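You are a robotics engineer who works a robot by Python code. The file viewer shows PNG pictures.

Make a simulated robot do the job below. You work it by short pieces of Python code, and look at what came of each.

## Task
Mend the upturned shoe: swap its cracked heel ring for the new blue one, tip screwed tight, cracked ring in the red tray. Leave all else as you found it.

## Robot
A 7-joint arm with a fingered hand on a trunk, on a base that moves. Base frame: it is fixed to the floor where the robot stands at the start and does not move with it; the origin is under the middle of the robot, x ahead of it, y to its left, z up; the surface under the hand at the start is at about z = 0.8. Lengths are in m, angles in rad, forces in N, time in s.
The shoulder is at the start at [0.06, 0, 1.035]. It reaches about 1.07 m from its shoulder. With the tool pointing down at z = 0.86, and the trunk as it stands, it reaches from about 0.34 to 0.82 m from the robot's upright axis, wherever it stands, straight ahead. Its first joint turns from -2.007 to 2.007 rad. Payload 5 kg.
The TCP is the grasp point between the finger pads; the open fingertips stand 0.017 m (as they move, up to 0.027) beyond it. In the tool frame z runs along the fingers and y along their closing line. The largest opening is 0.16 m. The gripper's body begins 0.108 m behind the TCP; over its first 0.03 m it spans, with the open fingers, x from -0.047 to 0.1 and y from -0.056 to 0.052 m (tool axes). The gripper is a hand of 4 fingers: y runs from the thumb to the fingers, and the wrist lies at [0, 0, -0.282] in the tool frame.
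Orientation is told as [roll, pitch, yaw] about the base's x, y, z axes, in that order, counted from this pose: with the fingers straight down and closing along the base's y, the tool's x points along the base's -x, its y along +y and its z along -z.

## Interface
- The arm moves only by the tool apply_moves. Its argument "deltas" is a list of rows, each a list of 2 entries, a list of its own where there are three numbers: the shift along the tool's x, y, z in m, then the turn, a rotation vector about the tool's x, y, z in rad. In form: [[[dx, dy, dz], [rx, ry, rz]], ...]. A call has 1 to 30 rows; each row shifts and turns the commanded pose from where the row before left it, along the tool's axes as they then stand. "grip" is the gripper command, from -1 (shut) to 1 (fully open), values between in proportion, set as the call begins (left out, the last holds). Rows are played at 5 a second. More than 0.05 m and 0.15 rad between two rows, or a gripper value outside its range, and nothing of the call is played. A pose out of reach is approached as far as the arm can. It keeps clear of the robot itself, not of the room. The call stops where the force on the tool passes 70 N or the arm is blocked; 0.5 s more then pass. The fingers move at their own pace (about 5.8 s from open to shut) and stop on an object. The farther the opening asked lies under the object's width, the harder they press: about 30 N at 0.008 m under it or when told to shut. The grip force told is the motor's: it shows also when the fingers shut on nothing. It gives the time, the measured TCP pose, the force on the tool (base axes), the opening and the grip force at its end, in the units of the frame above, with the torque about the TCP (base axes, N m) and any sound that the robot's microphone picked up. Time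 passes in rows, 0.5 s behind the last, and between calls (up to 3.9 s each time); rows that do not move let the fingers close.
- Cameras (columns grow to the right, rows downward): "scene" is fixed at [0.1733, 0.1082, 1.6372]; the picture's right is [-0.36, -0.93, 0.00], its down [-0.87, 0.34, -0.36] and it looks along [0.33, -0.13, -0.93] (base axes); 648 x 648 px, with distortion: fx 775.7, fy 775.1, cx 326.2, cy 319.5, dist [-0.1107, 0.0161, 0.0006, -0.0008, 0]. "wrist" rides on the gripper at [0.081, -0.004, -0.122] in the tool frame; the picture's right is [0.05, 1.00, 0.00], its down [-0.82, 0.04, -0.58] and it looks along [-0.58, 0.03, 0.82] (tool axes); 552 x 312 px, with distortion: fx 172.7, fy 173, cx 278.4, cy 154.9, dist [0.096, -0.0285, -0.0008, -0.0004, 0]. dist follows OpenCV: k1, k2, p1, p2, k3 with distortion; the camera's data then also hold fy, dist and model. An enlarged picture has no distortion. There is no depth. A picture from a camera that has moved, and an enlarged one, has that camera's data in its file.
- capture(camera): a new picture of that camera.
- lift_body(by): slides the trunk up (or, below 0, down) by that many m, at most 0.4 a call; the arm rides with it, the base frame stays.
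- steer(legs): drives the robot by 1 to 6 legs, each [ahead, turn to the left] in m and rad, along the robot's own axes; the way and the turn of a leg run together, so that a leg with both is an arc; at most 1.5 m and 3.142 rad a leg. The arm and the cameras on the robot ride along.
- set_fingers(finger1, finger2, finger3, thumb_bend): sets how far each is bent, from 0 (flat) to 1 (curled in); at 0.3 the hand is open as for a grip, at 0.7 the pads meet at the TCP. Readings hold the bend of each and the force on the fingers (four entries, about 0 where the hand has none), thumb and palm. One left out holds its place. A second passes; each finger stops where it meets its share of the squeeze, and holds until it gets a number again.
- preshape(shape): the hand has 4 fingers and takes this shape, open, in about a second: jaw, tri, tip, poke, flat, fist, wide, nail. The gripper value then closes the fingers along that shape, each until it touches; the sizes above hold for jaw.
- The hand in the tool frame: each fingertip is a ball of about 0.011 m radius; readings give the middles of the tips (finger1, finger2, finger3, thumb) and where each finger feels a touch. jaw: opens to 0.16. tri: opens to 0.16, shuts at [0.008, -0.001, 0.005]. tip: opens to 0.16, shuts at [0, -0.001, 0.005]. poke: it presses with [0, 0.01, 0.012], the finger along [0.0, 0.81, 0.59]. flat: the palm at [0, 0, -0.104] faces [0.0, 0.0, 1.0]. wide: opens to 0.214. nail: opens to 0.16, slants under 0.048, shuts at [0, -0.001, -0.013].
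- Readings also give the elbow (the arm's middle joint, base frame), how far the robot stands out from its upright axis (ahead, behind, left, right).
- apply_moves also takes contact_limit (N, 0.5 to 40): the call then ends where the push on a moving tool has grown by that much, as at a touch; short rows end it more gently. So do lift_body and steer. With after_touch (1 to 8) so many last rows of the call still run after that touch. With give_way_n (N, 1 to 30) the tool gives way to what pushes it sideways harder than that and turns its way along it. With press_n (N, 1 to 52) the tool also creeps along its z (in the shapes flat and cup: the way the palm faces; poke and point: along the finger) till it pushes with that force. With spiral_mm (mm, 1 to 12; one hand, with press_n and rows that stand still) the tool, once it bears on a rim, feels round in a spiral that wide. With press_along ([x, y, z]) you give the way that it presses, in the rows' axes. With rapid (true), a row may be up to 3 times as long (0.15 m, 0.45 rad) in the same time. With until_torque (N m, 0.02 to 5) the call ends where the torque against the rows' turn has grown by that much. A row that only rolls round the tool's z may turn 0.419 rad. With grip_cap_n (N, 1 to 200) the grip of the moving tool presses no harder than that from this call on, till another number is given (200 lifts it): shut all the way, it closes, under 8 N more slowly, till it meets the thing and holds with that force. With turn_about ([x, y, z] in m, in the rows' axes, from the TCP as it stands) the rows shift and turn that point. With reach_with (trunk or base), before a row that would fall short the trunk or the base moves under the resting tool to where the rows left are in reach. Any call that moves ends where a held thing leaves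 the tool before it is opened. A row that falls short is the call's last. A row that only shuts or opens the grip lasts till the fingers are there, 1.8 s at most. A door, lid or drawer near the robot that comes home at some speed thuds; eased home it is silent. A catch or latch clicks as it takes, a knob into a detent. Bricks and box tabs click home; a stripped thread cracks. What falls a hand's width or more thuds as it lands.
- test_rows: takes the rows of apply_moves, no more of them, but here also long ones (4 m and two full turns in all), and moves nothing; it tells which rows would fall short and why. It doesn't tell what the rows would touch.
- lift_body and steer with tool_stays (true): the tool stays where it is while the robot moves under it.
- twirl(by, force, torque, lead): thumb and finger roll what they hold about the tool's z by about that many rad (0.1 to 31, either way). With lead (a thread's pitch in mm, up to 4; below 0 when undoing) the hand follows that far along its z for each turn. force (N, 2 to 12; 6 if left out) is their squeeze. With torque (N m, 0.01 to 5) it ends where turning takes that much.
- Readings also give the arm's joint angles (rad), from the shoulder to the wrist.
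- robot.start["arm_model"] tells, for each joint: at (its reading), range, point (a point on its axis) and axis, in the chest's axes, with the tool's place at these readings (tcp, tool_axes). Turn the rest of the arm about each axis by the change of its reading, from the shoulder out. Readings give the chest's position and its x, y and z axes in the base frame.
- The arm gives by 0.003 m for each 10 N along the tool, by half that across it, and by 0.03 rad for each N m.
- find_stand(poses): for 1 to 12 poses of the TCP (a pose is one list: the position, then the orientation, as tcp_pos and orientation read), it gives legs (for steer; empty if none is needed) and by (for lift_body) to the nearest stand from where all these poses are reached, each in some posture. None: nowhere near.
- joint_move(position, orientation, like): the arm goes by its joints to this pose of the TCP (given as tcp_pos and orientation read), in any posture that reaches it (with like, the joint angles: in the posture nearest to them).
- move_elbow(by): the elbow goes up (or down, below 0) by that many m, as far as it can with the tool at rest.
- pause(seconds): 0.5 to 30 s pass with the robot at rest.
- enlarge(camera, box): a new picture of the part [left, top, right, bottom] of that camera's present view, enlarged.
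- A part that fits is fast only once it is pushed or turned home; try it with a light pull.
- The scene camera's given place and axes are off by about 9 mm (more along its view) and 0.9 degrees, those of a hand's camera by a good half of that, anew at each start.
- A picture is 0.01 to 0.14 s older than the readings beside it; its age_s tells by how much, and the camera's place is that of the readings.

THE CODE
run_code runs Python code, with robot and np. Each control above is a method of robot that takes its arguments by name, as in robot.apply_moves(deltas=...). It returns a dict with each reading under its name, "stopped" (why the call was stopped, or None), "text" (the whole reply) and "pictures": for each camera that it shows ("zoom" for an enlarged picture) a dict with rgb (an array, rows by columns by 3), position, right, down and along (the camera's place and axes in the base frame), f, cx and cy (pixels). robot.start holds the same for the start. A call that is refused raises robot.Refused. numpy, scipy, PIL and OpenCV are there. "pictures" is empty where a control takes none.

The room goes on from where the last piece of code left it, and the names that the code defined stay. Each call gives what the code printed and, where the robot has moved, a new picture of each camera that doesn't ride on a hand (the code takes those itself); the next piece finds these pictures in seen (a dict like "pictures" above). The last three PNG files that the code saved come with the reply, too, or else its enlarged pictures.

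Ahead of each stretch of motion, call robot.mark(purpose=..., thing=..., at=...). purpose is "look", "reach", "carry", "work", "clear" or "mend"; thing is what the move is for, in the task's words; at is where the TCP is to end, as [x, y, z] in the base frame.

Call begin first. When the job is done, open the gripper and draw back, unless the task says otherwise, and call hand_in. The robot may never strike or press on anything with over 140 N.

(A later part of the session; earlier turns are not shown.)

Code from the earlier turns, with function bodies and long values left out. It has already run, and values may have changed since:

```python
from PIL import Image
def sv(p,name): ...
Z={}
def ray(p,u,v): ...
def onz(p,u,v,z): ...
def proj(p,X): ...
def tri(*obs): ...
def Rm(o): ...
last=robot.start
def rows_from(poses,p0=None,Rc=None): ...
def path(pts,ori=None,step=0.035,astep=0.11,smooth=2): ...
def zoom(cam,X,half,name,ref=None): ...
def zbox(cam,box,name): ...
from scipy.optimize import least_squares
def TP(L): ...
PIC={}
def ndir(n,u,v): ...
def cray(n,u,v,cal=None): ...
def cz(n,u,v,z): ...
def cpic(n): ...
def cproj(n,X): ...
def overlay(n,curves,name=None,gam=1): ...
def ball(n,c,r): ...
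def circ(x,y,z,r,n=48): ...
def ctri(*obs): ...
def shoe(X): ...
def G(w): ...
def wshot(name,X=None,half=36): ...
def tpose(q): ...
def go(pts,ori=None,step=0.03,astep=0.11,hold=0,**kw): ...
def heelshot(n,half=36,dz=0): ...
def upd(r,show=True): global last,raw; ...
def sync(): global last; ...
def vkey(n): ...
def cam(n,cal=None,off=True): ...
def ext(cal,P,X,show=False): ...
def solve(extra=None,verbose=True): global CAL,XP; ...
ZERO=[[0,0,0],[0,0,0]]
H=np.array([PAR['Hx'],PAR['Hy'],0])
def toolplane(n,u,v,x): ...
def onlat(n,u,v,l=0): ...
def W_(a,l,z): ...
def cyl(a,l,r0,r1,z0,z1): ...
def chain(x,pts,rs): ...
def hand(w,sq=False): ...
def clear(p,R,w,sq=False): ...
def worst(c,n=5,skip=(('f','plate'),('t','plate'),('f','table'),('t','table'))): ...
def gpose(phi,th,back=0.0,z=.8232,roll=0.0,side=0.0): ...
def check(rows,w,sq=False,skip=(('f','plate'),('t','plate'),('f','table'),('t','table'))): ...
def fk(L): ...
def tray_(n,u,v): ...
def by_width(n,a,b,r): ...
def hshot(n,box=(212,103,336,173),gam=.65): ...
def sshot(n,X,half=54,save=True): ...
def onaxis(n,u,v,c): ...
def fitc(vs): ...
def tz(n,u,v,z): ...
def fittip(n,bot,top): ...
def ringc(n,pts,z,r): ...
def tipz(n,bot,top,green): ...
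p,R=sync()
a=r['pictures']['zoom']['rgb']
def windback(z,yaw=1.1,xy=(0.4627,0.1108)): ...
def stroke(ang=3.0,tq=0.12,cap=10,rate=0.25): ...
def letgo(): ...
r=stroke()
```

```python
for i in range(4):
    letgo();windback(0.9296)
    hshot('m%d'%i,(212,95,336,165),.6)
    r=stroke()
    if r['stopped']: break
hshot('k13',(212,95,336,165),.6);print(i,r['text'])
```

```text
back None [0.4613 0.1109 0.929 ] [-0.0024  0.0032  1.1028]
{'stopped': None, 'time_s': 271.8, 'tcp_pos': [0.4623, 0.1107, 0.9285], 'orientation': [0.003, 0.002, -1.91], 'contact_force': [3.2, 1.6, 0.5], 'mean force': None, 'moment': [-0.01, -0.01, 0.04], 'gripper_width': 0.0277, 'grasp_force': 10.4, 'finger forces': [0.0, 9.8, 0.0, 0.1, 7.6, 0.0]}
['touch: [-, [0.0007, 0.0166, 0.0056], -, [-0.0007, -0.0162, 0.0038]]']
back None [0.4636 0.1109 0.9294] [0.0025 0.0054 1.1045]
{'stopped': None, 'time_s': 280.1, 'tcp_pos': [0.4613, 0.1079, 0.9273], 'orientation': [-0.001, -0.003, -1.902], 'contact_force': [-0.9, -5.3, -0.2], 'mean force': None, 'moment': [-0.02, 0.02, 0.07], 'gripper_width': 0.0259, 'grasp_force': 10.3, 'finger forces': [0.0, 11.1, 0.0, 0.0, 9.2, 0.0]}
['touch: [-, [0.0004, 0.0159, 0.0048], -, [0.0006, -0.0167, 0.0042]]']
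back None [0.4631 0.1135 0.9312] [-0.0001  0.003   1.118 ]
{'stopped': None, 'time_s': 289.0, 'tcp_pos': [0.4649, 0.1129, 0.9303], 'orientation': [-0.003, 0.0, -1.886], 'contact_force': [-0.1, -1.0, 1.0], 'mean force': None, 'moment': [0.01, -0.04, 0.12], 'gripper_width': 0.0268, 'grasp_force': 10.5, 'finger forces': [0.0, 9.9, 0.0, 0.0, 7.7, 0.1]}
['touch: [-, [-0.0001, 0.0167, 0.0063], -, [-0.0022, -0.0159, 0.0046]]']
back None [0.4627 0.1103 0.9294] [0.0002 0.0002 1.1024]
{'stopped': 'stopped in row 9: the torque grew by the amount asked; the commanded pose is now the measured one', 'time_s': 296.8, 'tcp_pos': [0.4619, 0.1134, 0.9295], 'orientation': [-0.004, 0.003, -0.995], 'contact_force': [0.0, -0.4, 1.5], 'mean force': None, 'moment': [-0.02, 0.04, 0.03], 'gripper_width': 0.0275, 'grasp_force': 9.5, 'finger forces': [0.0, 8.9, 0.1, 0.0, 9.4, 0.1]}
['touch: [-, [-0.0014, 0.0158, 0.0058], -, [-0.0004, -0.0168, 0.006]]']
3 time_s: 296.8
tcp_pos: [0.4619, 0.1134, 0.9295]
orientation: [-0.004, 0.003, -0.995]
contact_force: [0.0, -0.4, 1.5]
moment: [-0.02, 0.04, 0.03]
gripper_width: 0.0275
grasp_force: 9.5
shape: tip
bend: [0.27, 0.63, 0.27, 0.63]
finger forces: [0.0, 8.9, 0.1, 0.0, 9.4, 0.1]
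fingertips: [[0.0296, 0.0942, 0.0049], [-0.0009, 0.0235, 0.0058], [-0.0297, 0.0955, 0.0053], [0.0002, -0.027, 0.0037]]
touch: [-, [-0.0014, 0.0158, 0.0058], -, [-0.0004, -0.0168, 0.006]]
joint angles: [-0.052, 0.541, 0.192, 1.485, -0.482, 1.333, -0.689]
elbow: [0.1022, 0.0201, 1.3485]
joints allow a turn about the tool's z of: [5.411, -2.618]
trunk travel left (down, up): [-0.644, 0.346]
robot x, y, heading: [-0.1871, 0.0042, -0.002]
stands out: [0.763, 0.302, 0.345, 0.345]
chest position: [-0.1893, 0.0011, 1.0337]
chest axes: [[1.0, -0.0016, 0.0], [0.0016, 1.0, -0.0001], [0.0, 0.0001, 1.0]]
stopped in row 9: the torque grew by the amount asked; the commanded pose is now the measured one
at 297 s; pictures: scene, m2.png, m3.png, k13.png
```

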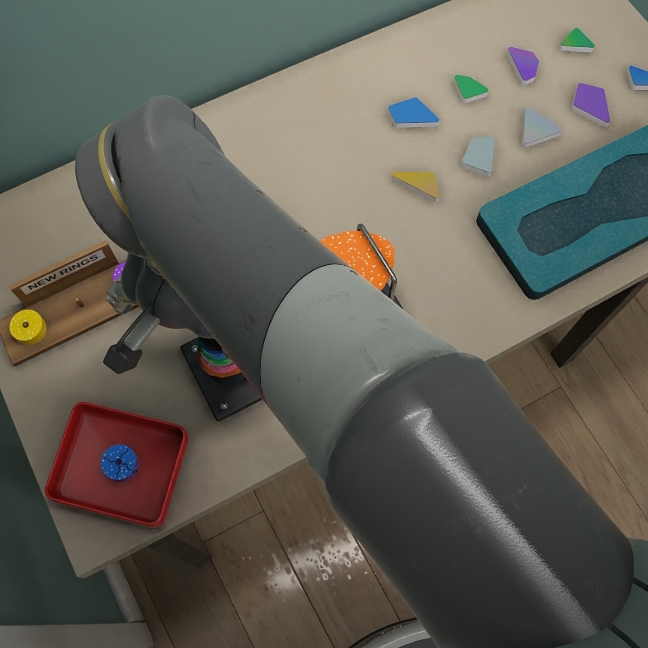

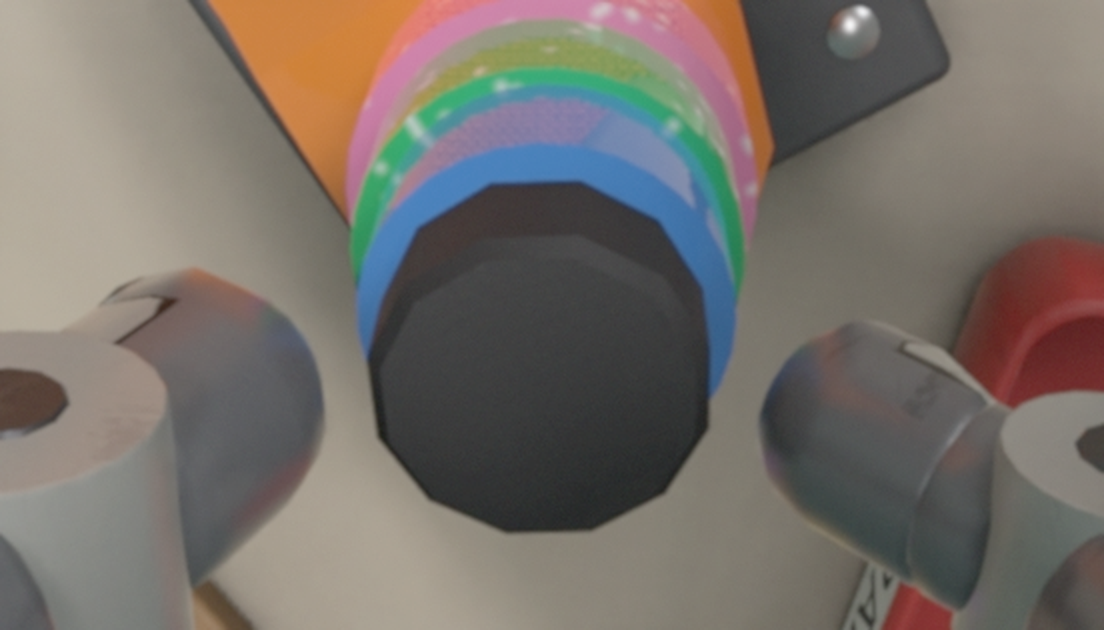

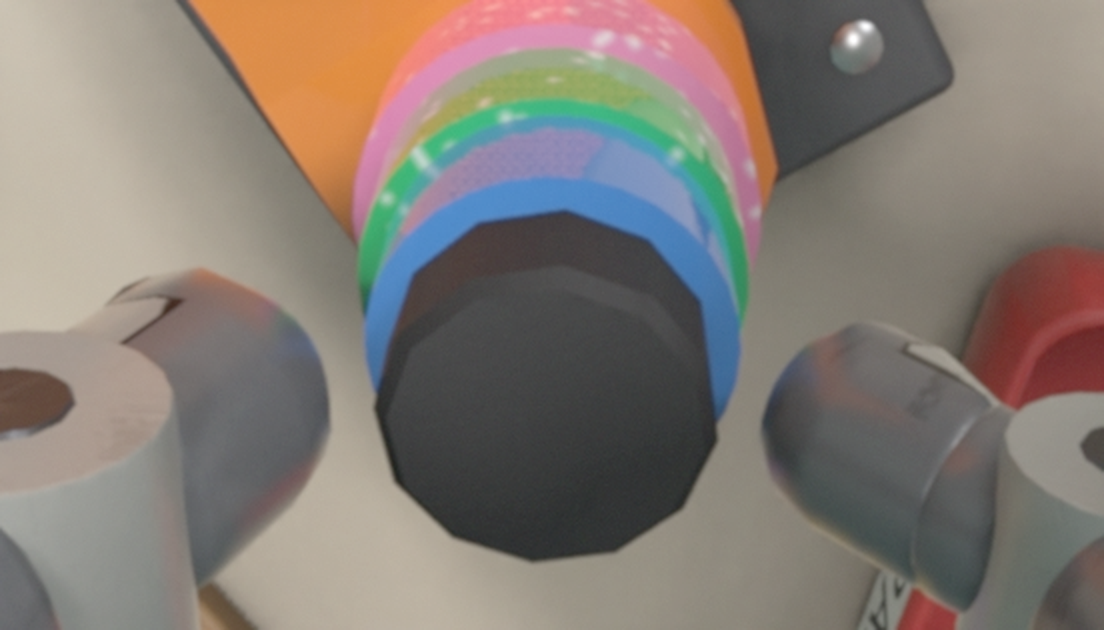

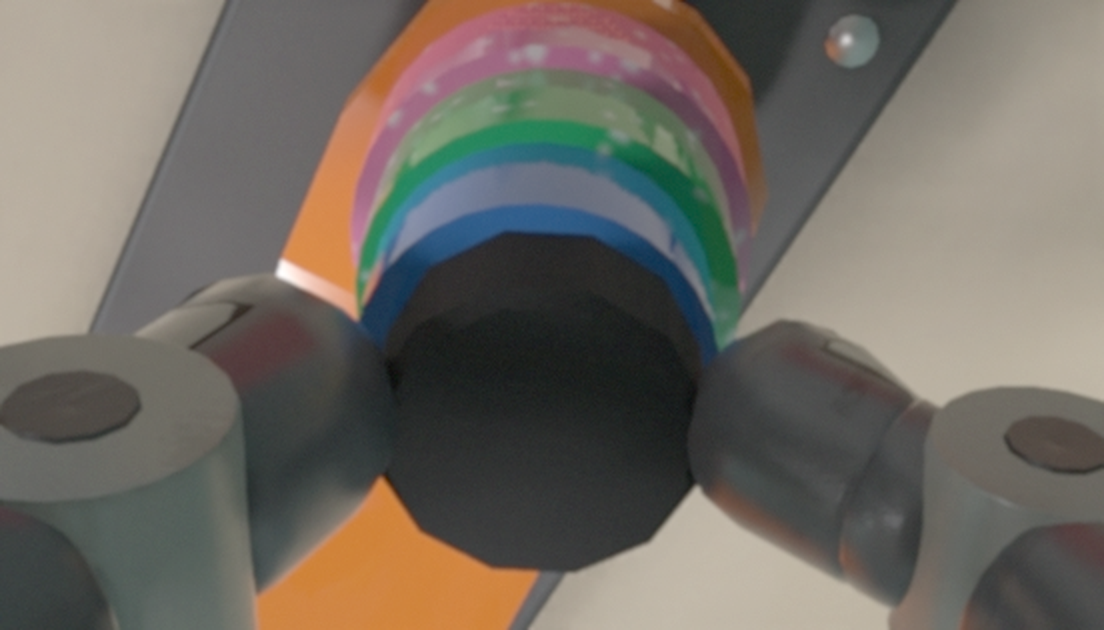

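```python
def vang(n,vs,z=.9253):
    X=[cz(n,*q,z) for q in vs];c,_=fitc(X);return round(np.degrees(np.angle(np.mean([np.exp(12j*np.arctan2(v[1]-c[1],v[0]-c[0])) for v in X]))/12)%30,1)
print('m2',vang('m2',[(377,434),(429,498),(508,533),(594,531),(666,491),(709,425)]),'m3',vang('m3',[(374,408),(394,482),(452,537),(533,562),(617,550),(684,506),(718,437)]),'k13',vang('k13',[(417,534),(489,569),(574,571),(649,541),(696,482),(382,470)]))
rows=[[[0,0,0],[0,0,0.035]]]*16
r=upd(robot.apply_moves(deltas=rows,until_torque=0.25,grip=G(0.018),grip_cap_n=17));print(r['text']);sync()
hshot('k14',(212,95,336,165),.55)
```

```text
m2 24.6 m3 1.0 k13 18.7
{'stopped': None, 'time_s': 302.6, 'tcp_pos': [0.4623, 0.1178, 0.9313], 'orientation': [-0.007, 0.007, -1.539], 'contact_force': [0.8, 9.0, 1.7], 'mean force': None, 'moment': [0.05, 0.06, 0.28], 'gripper_width': 0.0275, 'grasp_force': 17.3, 'finger forces': [0.0, 18.8, 0.1, 0.0, 12.5, 0.1]}
time_s: 302.6
tcp_pos: [0.4623, 0.1178, 0.9313]
orientation: [-0.007, 0.007, -1.539]
contact_force: [0.8, 9.0, 1.7]
moment: [0.05, 0.06, 0.28]
gripper_width: 0.0275
grasp_force: 17.3
shape: tip
bend: [0.27, 0.64, 0.27, 0.63]
finger forces: [0.0, 18.8, 0.1, 0.0, 12.5, 0.1]
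fingertips: [[0.0296, 0.0942, 0.0049], [0.0, 0.0233, 0.0061], [-0.0297, 0.0955, 0.0053], [0.0, -0.0246, 0.0031]]
touch: [-, [-0.003, 0.0153, 0.0064], -, [-0.0022, -0.0153, 0.0061]]
joint angles: [-0.131, 0.538, 0.089, 1.48, -0.415, 1.335, -0.187]
elbow: [0.1011, 0.0335, 1.3457]
joints allow a turn about the tool's z of: [4.887, -3.142]
trunk travel left (down, up): [-0.644, 0.346]
robot x, y, heading: [-0.1871, 0.0042, -0.002]
stands out: [0.759, 0.302, 0.345, 0.345]
chest position: [-0.1886, 0.0009, 1.0348]
chest axes: [[1.0, -0.0014, 0.0], [0.0014, 1.0, -0.0009], [0.0, 0.0009, 1.0]]
at 303 s; pictures: scene, k14.png
```

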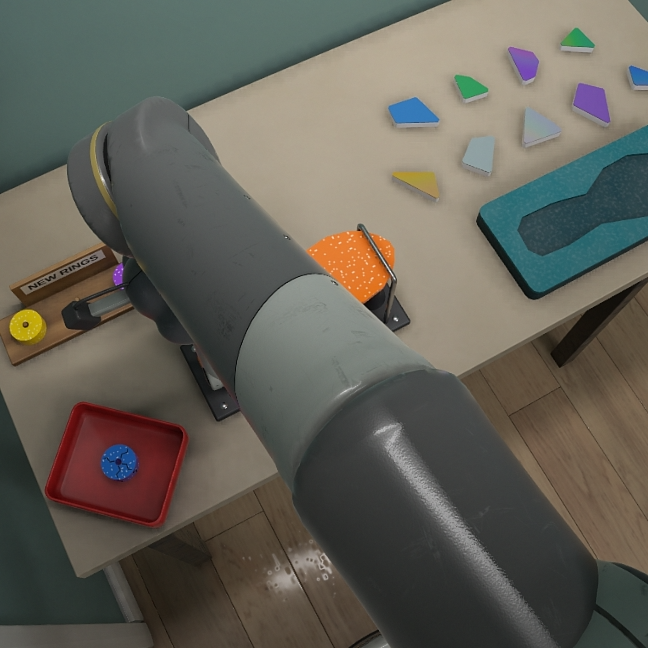

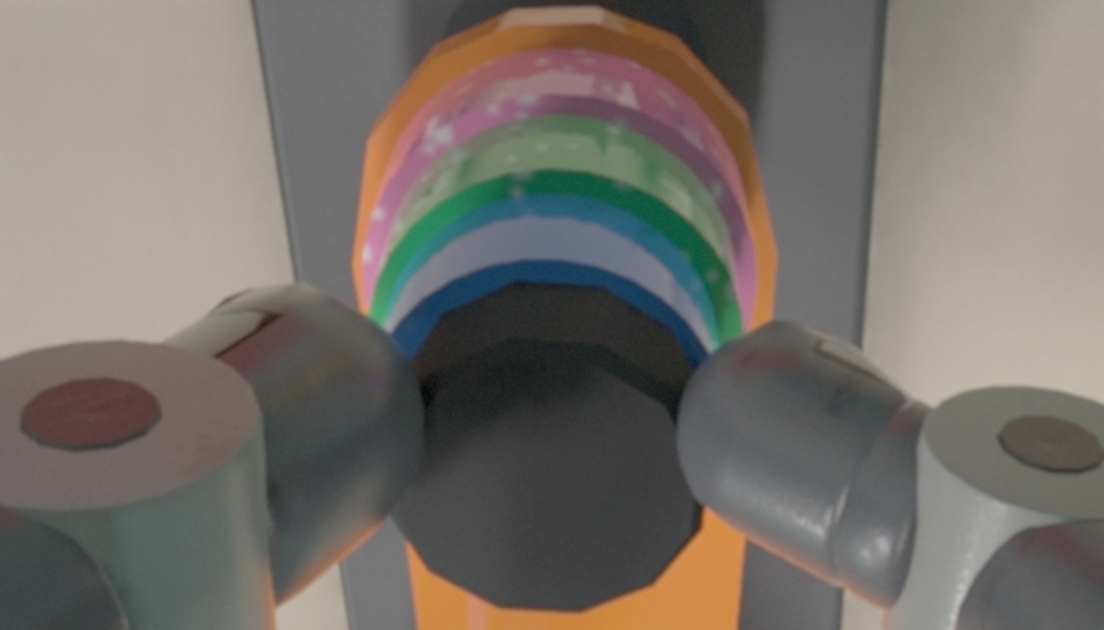

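```python
print('k14',vang('k14',[(390,516),(424,573),(496,607),(580,610),(652,583),(699,526)]))
upd(robot.apply_moves(deltas=[ZERO],grip=G(0.040)))
p,R=sync();go([[0.4627,0.1108,0.9288]],[0,0,last['orientation'][2]],0.004)
hshot('k15',(212,95,336,165),.55)
```

```text
k14 17.6
{'stopped': None, 'time_s': 305.3, 'tcp_pos': [0.4618, 0.1206, 0.9313], 'orientation': [-0.011, 0.01, -1.53], 'contact_force': [0.0, 0.0, -0.4], 'mean force': [0.25, 0.11, 0.29], 'moment': [0.01, 0.0, 0.01], 'gripper_width': 0.0398, 'grasp_force': 0.0, 'finger forces': [0.1, 0.0, 0.0, 0.0, 0.0, 0.0]}
{'stopped': None, 'time_s': 306.4, 'tcp_pos': [0.4618, 0.1027, 0.9284], 'orientation': [0.005, -0.005, -1.554], 'contact_force': [0.1, 0.0, -0.1], 'mean force': None, 'moment': [0.03, -0.01, -0.04], 'gripper_width': 0.0398, 'grasp_force': 0.1, 'finger forces': [0.1, 0.0, 0.1, 0.0, 0.0, 0.0]}
pose [0.4617 0.1032 0.9282] [ 0.004  -0.0037 -1.5555]
at 306 s; pictures: scene, k15.png
```

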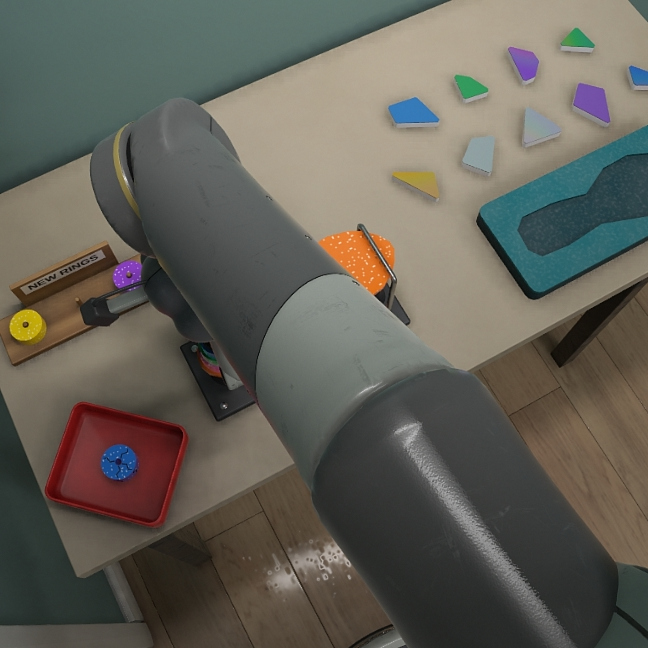

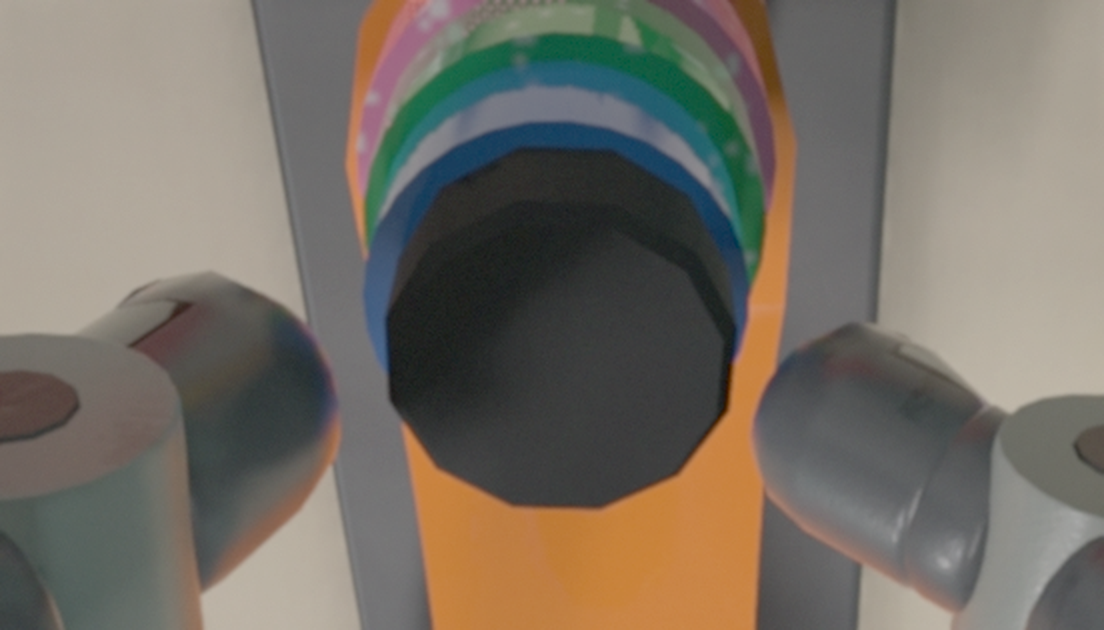

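```python
print('k15',vang('k15',[(388,398),(435,467),(511,505),(601,508),(679,472),(728,406)]))
go([[0.4626,0.1107,0.9288]],[0,0,-1.555],0.004)
p,R=sync()
if np.linalg.norm(p-[0.4626,0.1107,0.9288])<0.0025:
    upd(robot.apply_moves(deltas=[ZERO]*2,grip=G(0.018),grip_cap_n=17));hshot('k16',(212,95,336,165),.55)
    r=upd(robot.apply_moves(deltas=[[[0,0,0],[0,0,0.0375]]]*7+[ZERO]*3,until_torque=0.33));print(r['text']);sync()
hshot('k17',(212,95,336,165),.55)
```

```text
k15 17.6
{'stopped': None, 'time_s': 307.5, 'tcp_pos': [0.463, 0.1121, 0.9299], 'orientation': [0.005, -0.005, -1.552], 'contact_force': [0.1, -0.2, 0.9], 'mean force': None, 'moment': [-0.02, 0.0, -0.01], 'gripper_width': 0.0398, 'grasp_force': 0.1, 'finger forces': [0.0, 0.1, 0.0, 0.1, 0.1, 0.0]}
pose [0.4637 0.1113 0.929 ] [ 0.0049 -0.005  -1.5537]
{'stopped': None, 'time_s': 309.0, 'tcp_pos': [0.4628, 0.112, 0.9296], 'orientation': [0.005, -0.005, -1.552], 'contact_force': [-1.2, 1.2, 0.3], 'mean force': [-0.39, 0.04, 0.26], 'moment': [-0.01, -0.04, 0.02], 'gripper_width': 0.0279, 'grasp_force': 16.8, 'finger forces': [0.0, 15.1, 0.0, 0.0, 16.0, 0.0]}
{'stopped': None, 'time_s': 311.9, 'tcp_pos': [0.4631, 0.1092, 0.9285], 'orientation': [0.003, -0.004, -1.807], 'contact_force': [1.1, -1.4, 1.3], 'mean force': [-0.56, -1.05, 0.59], 'moment': [0.0, -0.02, 0.32], 'gripper_width': 0.0279, 'grasp_force': 17.2, 'finger forces': [0.1, 16.2, 0.0, 0.0, 15.9, 0.0]}
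time_s: 311.9
tcp_pos: [0.4631, 0.1092, 0.9285]
orientation: [0.003, -0.004, -1.807]
contact_force: [1.1, -1.4, 1.3]
mean force: [-0.56, -1.05, 0.59]
moment: [0.0, -0.02, 0.32]
gripper_width: 0.0279
grasp_force: 17.2
shape: tip
bend: [0.18, 0.64, 0.26, 0.63]
finger forces: [0.1, 16.2, 0.0, 0.0, 15.9, 0.0]
fingertips: [[0.0302, 0.1034, 0.0013], [0.0002, 0.0236, 0.0056], [-0.0299, 0.0953, 0.0055], [-0.0001, -0.026, 0.0037]]
touch: [-, [-0.0013, 0.016, 0.0061], -, [0.0, -0.0172, 0.0055]]
joint angles: [-0.168, 0.532, 0.028, 1.494, -0.389, 1.312, 0.07]
elbow: [0.0987, 0.0405, 1.3488]
joints allow a turn about the tool's z of: [4.538, -3.316]
trunk travel left (down, up): [-0.644, 0.346]
robot x, y, heading: [-0.1871, 0.0042, -0.002]
stands out: [0.776, 0.302, 0.345, 0.345]
chest position: [-0.1879, 0.0004, 1.034]
chest axes: [[1.0, -0.0015, 0.0], [0.0015, 1.0, 0.0], [0.0, 0.0, 1.0]]
at 312 s; pictures: scene, k16.png, k17.png
```

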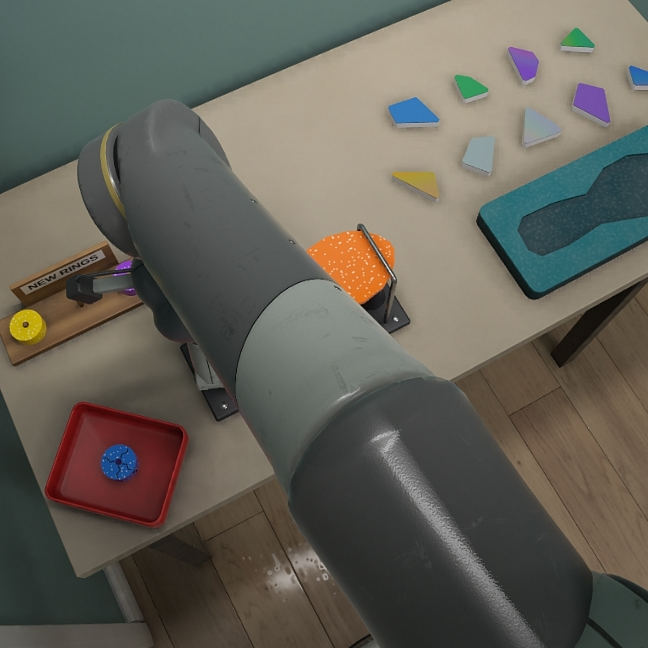

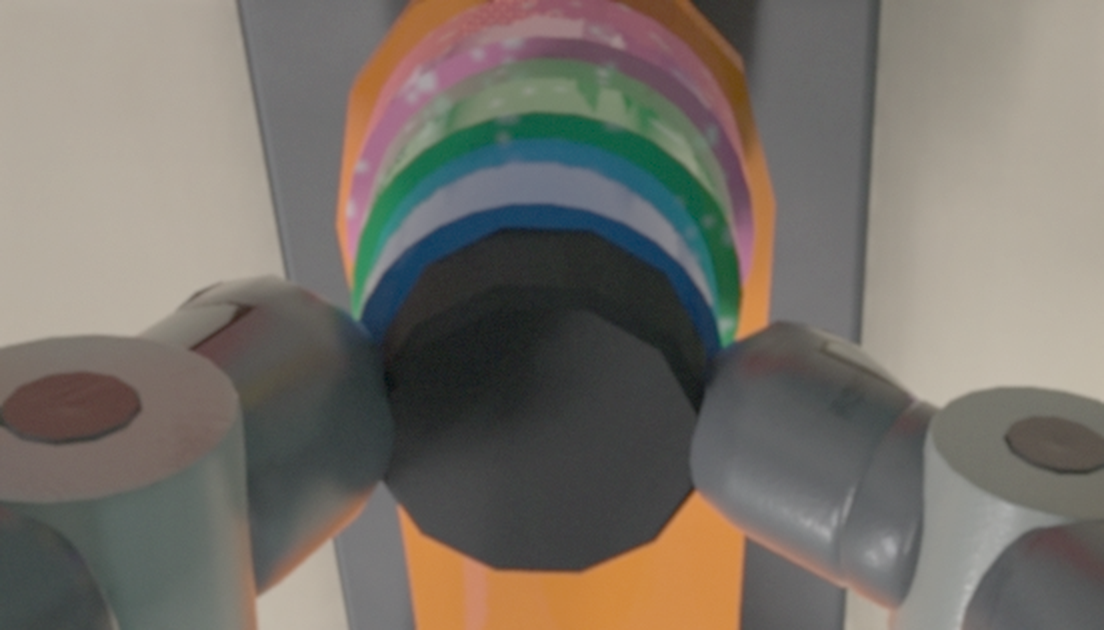

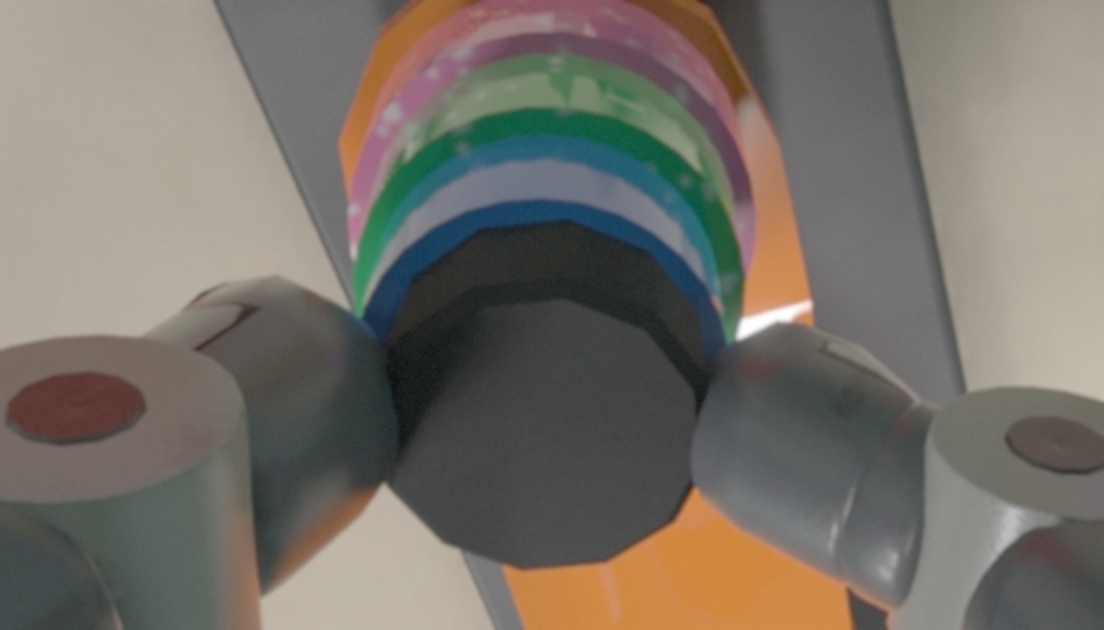

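```python
print('k17',vang('k17',[(386,487),(443,543),(523,569),(606,561),(675,521)]))
robot.mark(purpose='clear',thing='heel tip',at=[0.44,-0.04,1.06])
upd(robot.apply_moves(deltas=[ZERO],grip=G(0.05),grip_cap_n=200))
p,R=sync()
r=go([p+[0,0,0.06],[0.455,0.07,1.04],[0.44,-0.04,1.06]],[0,0,-1.2],0.025,grip=1.0)
sshot('f1',H+[0,0,.89]);
r=robot.enlarge(camera='scene',box=[0,200,430,630]);sv(r['pictures']['zoom'],'f2.png')
wshot('f3',H+[0,0,.9],30)
import os;os.remove('wfull.png')
```

```text
k17 11.7
{'stopped': None, 'time_s': 313.4, 'tcp_pos': [0.4627, 0.1088, 0.9285], 'orientation': [0.005, -0.005, -1.815], 'contact_force': [0.9, -0.2, -0.4], 'mean force': [-0.07, -0.13, 0.31], 'moment': [0.0, 0.0, 0.02], 'gripper_width': 0.0495, 'grasp_force': 0.0, 'finger forces': [0.1, 0.0, 0.0, 0.1, 0.0, 0.0]}
{'stopped': None, 'time_s': 316.2, 'tcp_pos': [0.4392, -0.0397, 1.0591], 'orientation': [0.009, -0.003, -1.197], 'contact_force': [0.0, 0.4, 0.1], 'mean force': None, 'moment': [0.03, 0.03, -0.01], 'gripper_width': 0.1589, 'grasp_force': 0.0, 'finger forces': [0.1, 0.0, 0.1, 0.1, 0.0, 0.1]}
pose [ 0.4399 -0.0397  1.0589] [ 0.0064 -0.0035 -1.1971]
at 316 s; pictures: scene, f1.png, f2.png, f3.png
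```

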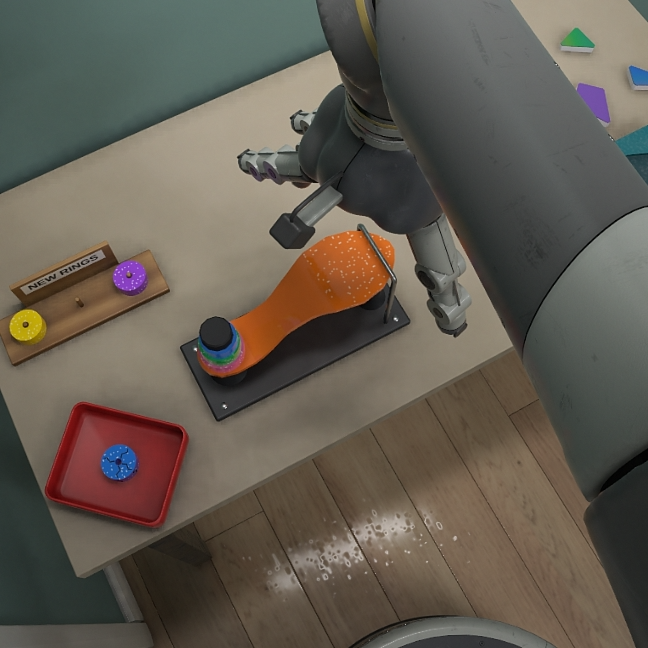

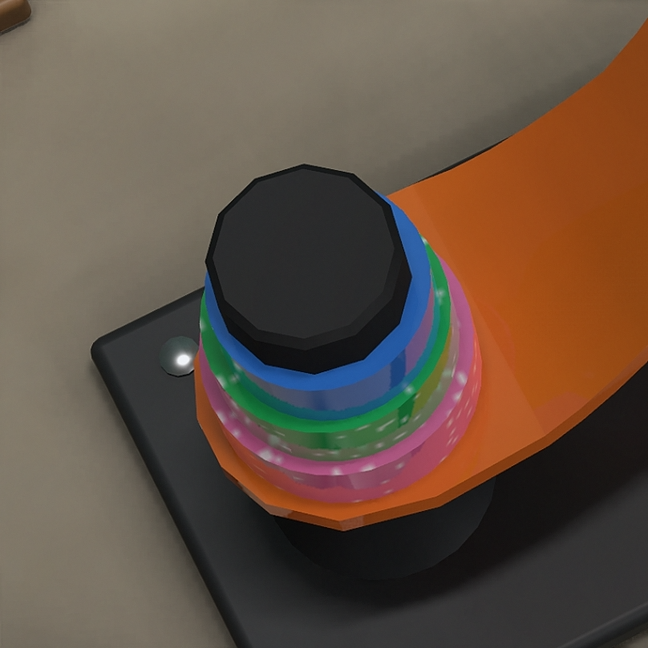

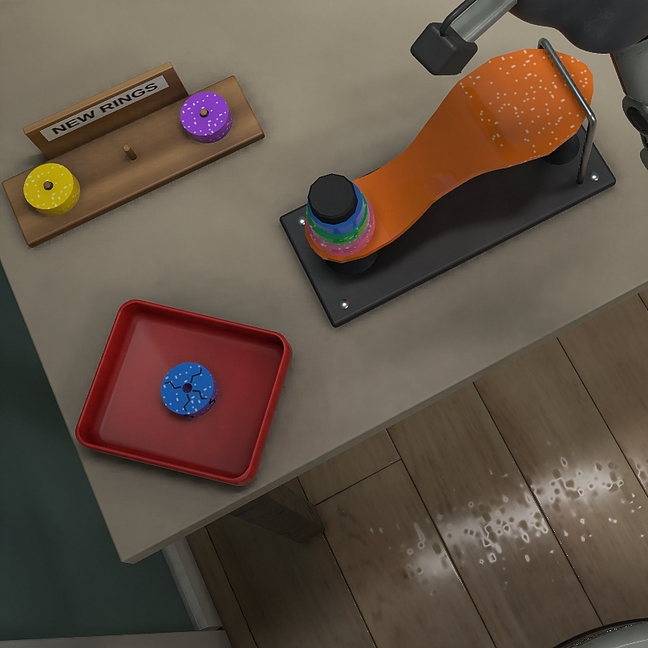

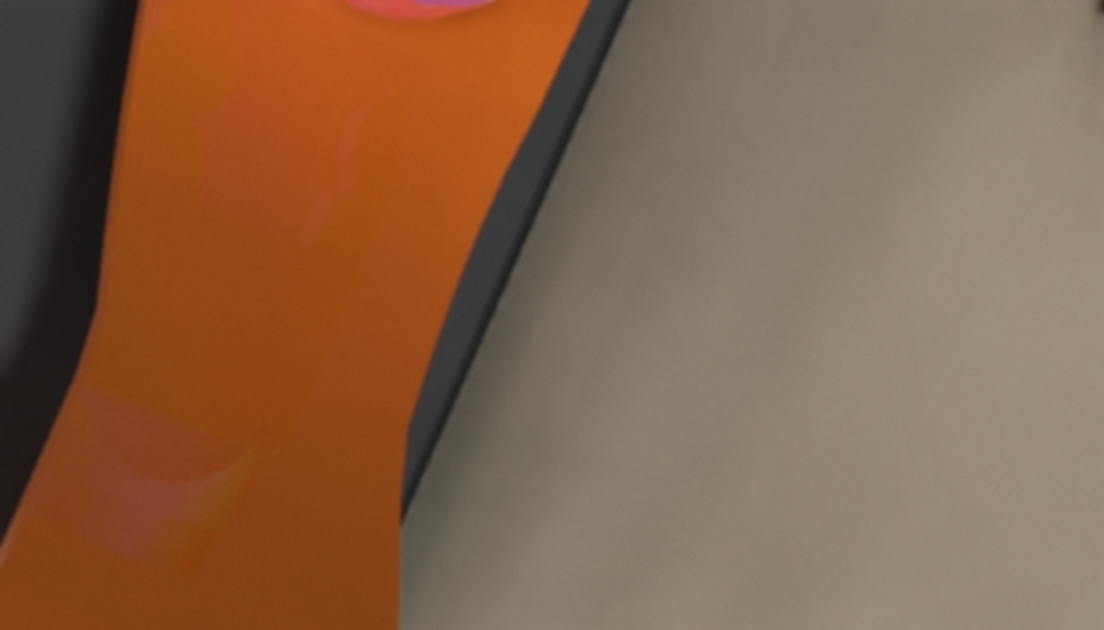

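```python
from scipy.ndimage import map_coordinates,gaussian_filter
r=robot.enlarge(camera='scene',box=[166,296,274,404]);PIC['h9']=(r['pictures']['zoom'],'s',1)
def tipfit(n):
    g=gaussian_filter(PIC[n][0]['rgb'].astype(float).mean(2),0.8);pts=[]
    for a in np.radians(np.arange(190,312,2)):
        t=np.arange(80,112,.1);v=map_coordinates(g,[213+t*np.sin(a),300+t*np.cos(a)],order=1);h=(v[:40].mean()+v[-40:].mean())/2;k=np.argmax(v>h)
        pts.append((300+t[k]*np.cos(a),213+t[k]*np.sin(a)))
    rays=[cray(n,*q) for q in pts]
    def f(x):
        X=np.array([(o+d*(x[0]-o[2])/d[2])[:2] for o,d in rays])-[.4624,.1104];an=(np.arctan2(X[:,1],X[:,0])-x[1])%(np.pi/6)-np.pi/12
        return np.hypot(*X.T)*np.cos(an)-.0159
    s=least_squares(f,[.925,np.radians(9)],x_scale=[.01,1]);return s.x[0],np.degrees(s.x[1]),s.fun.std()
print(tipfit('h6'),tipfit('h9'))
Image.fromarray(np.hstack([PIC['h6'][0]['rgb'],PIC['h9'][0]['rgb']])).save('cmp.png')
```

```text
(np.float64(0.9258190985692755), np.float64(7.511065924466864), np.float64(6.162052270402605e-05)) (np.float64(0.9257766374993378), np.float64(12.458870316442557), np.float64(5.964279663861904e-05))
at 316 s; pictures: cmp.png
```

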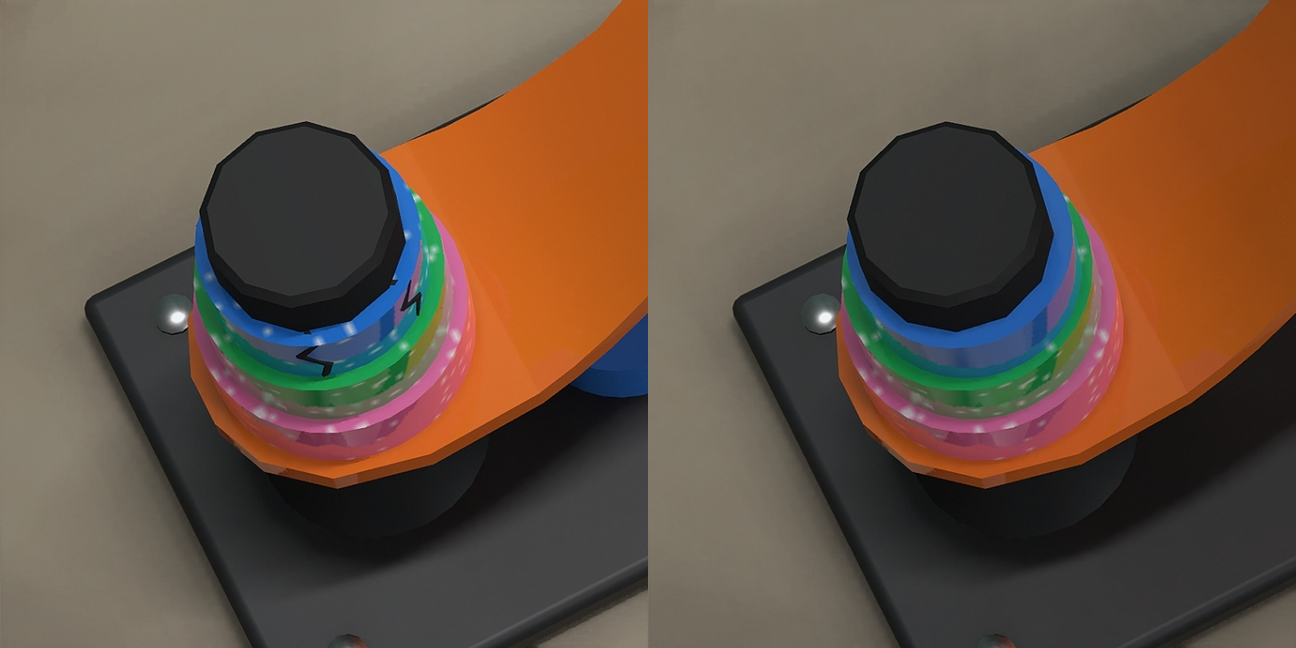

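Request:
hand_in()

```text
Handed in.
```

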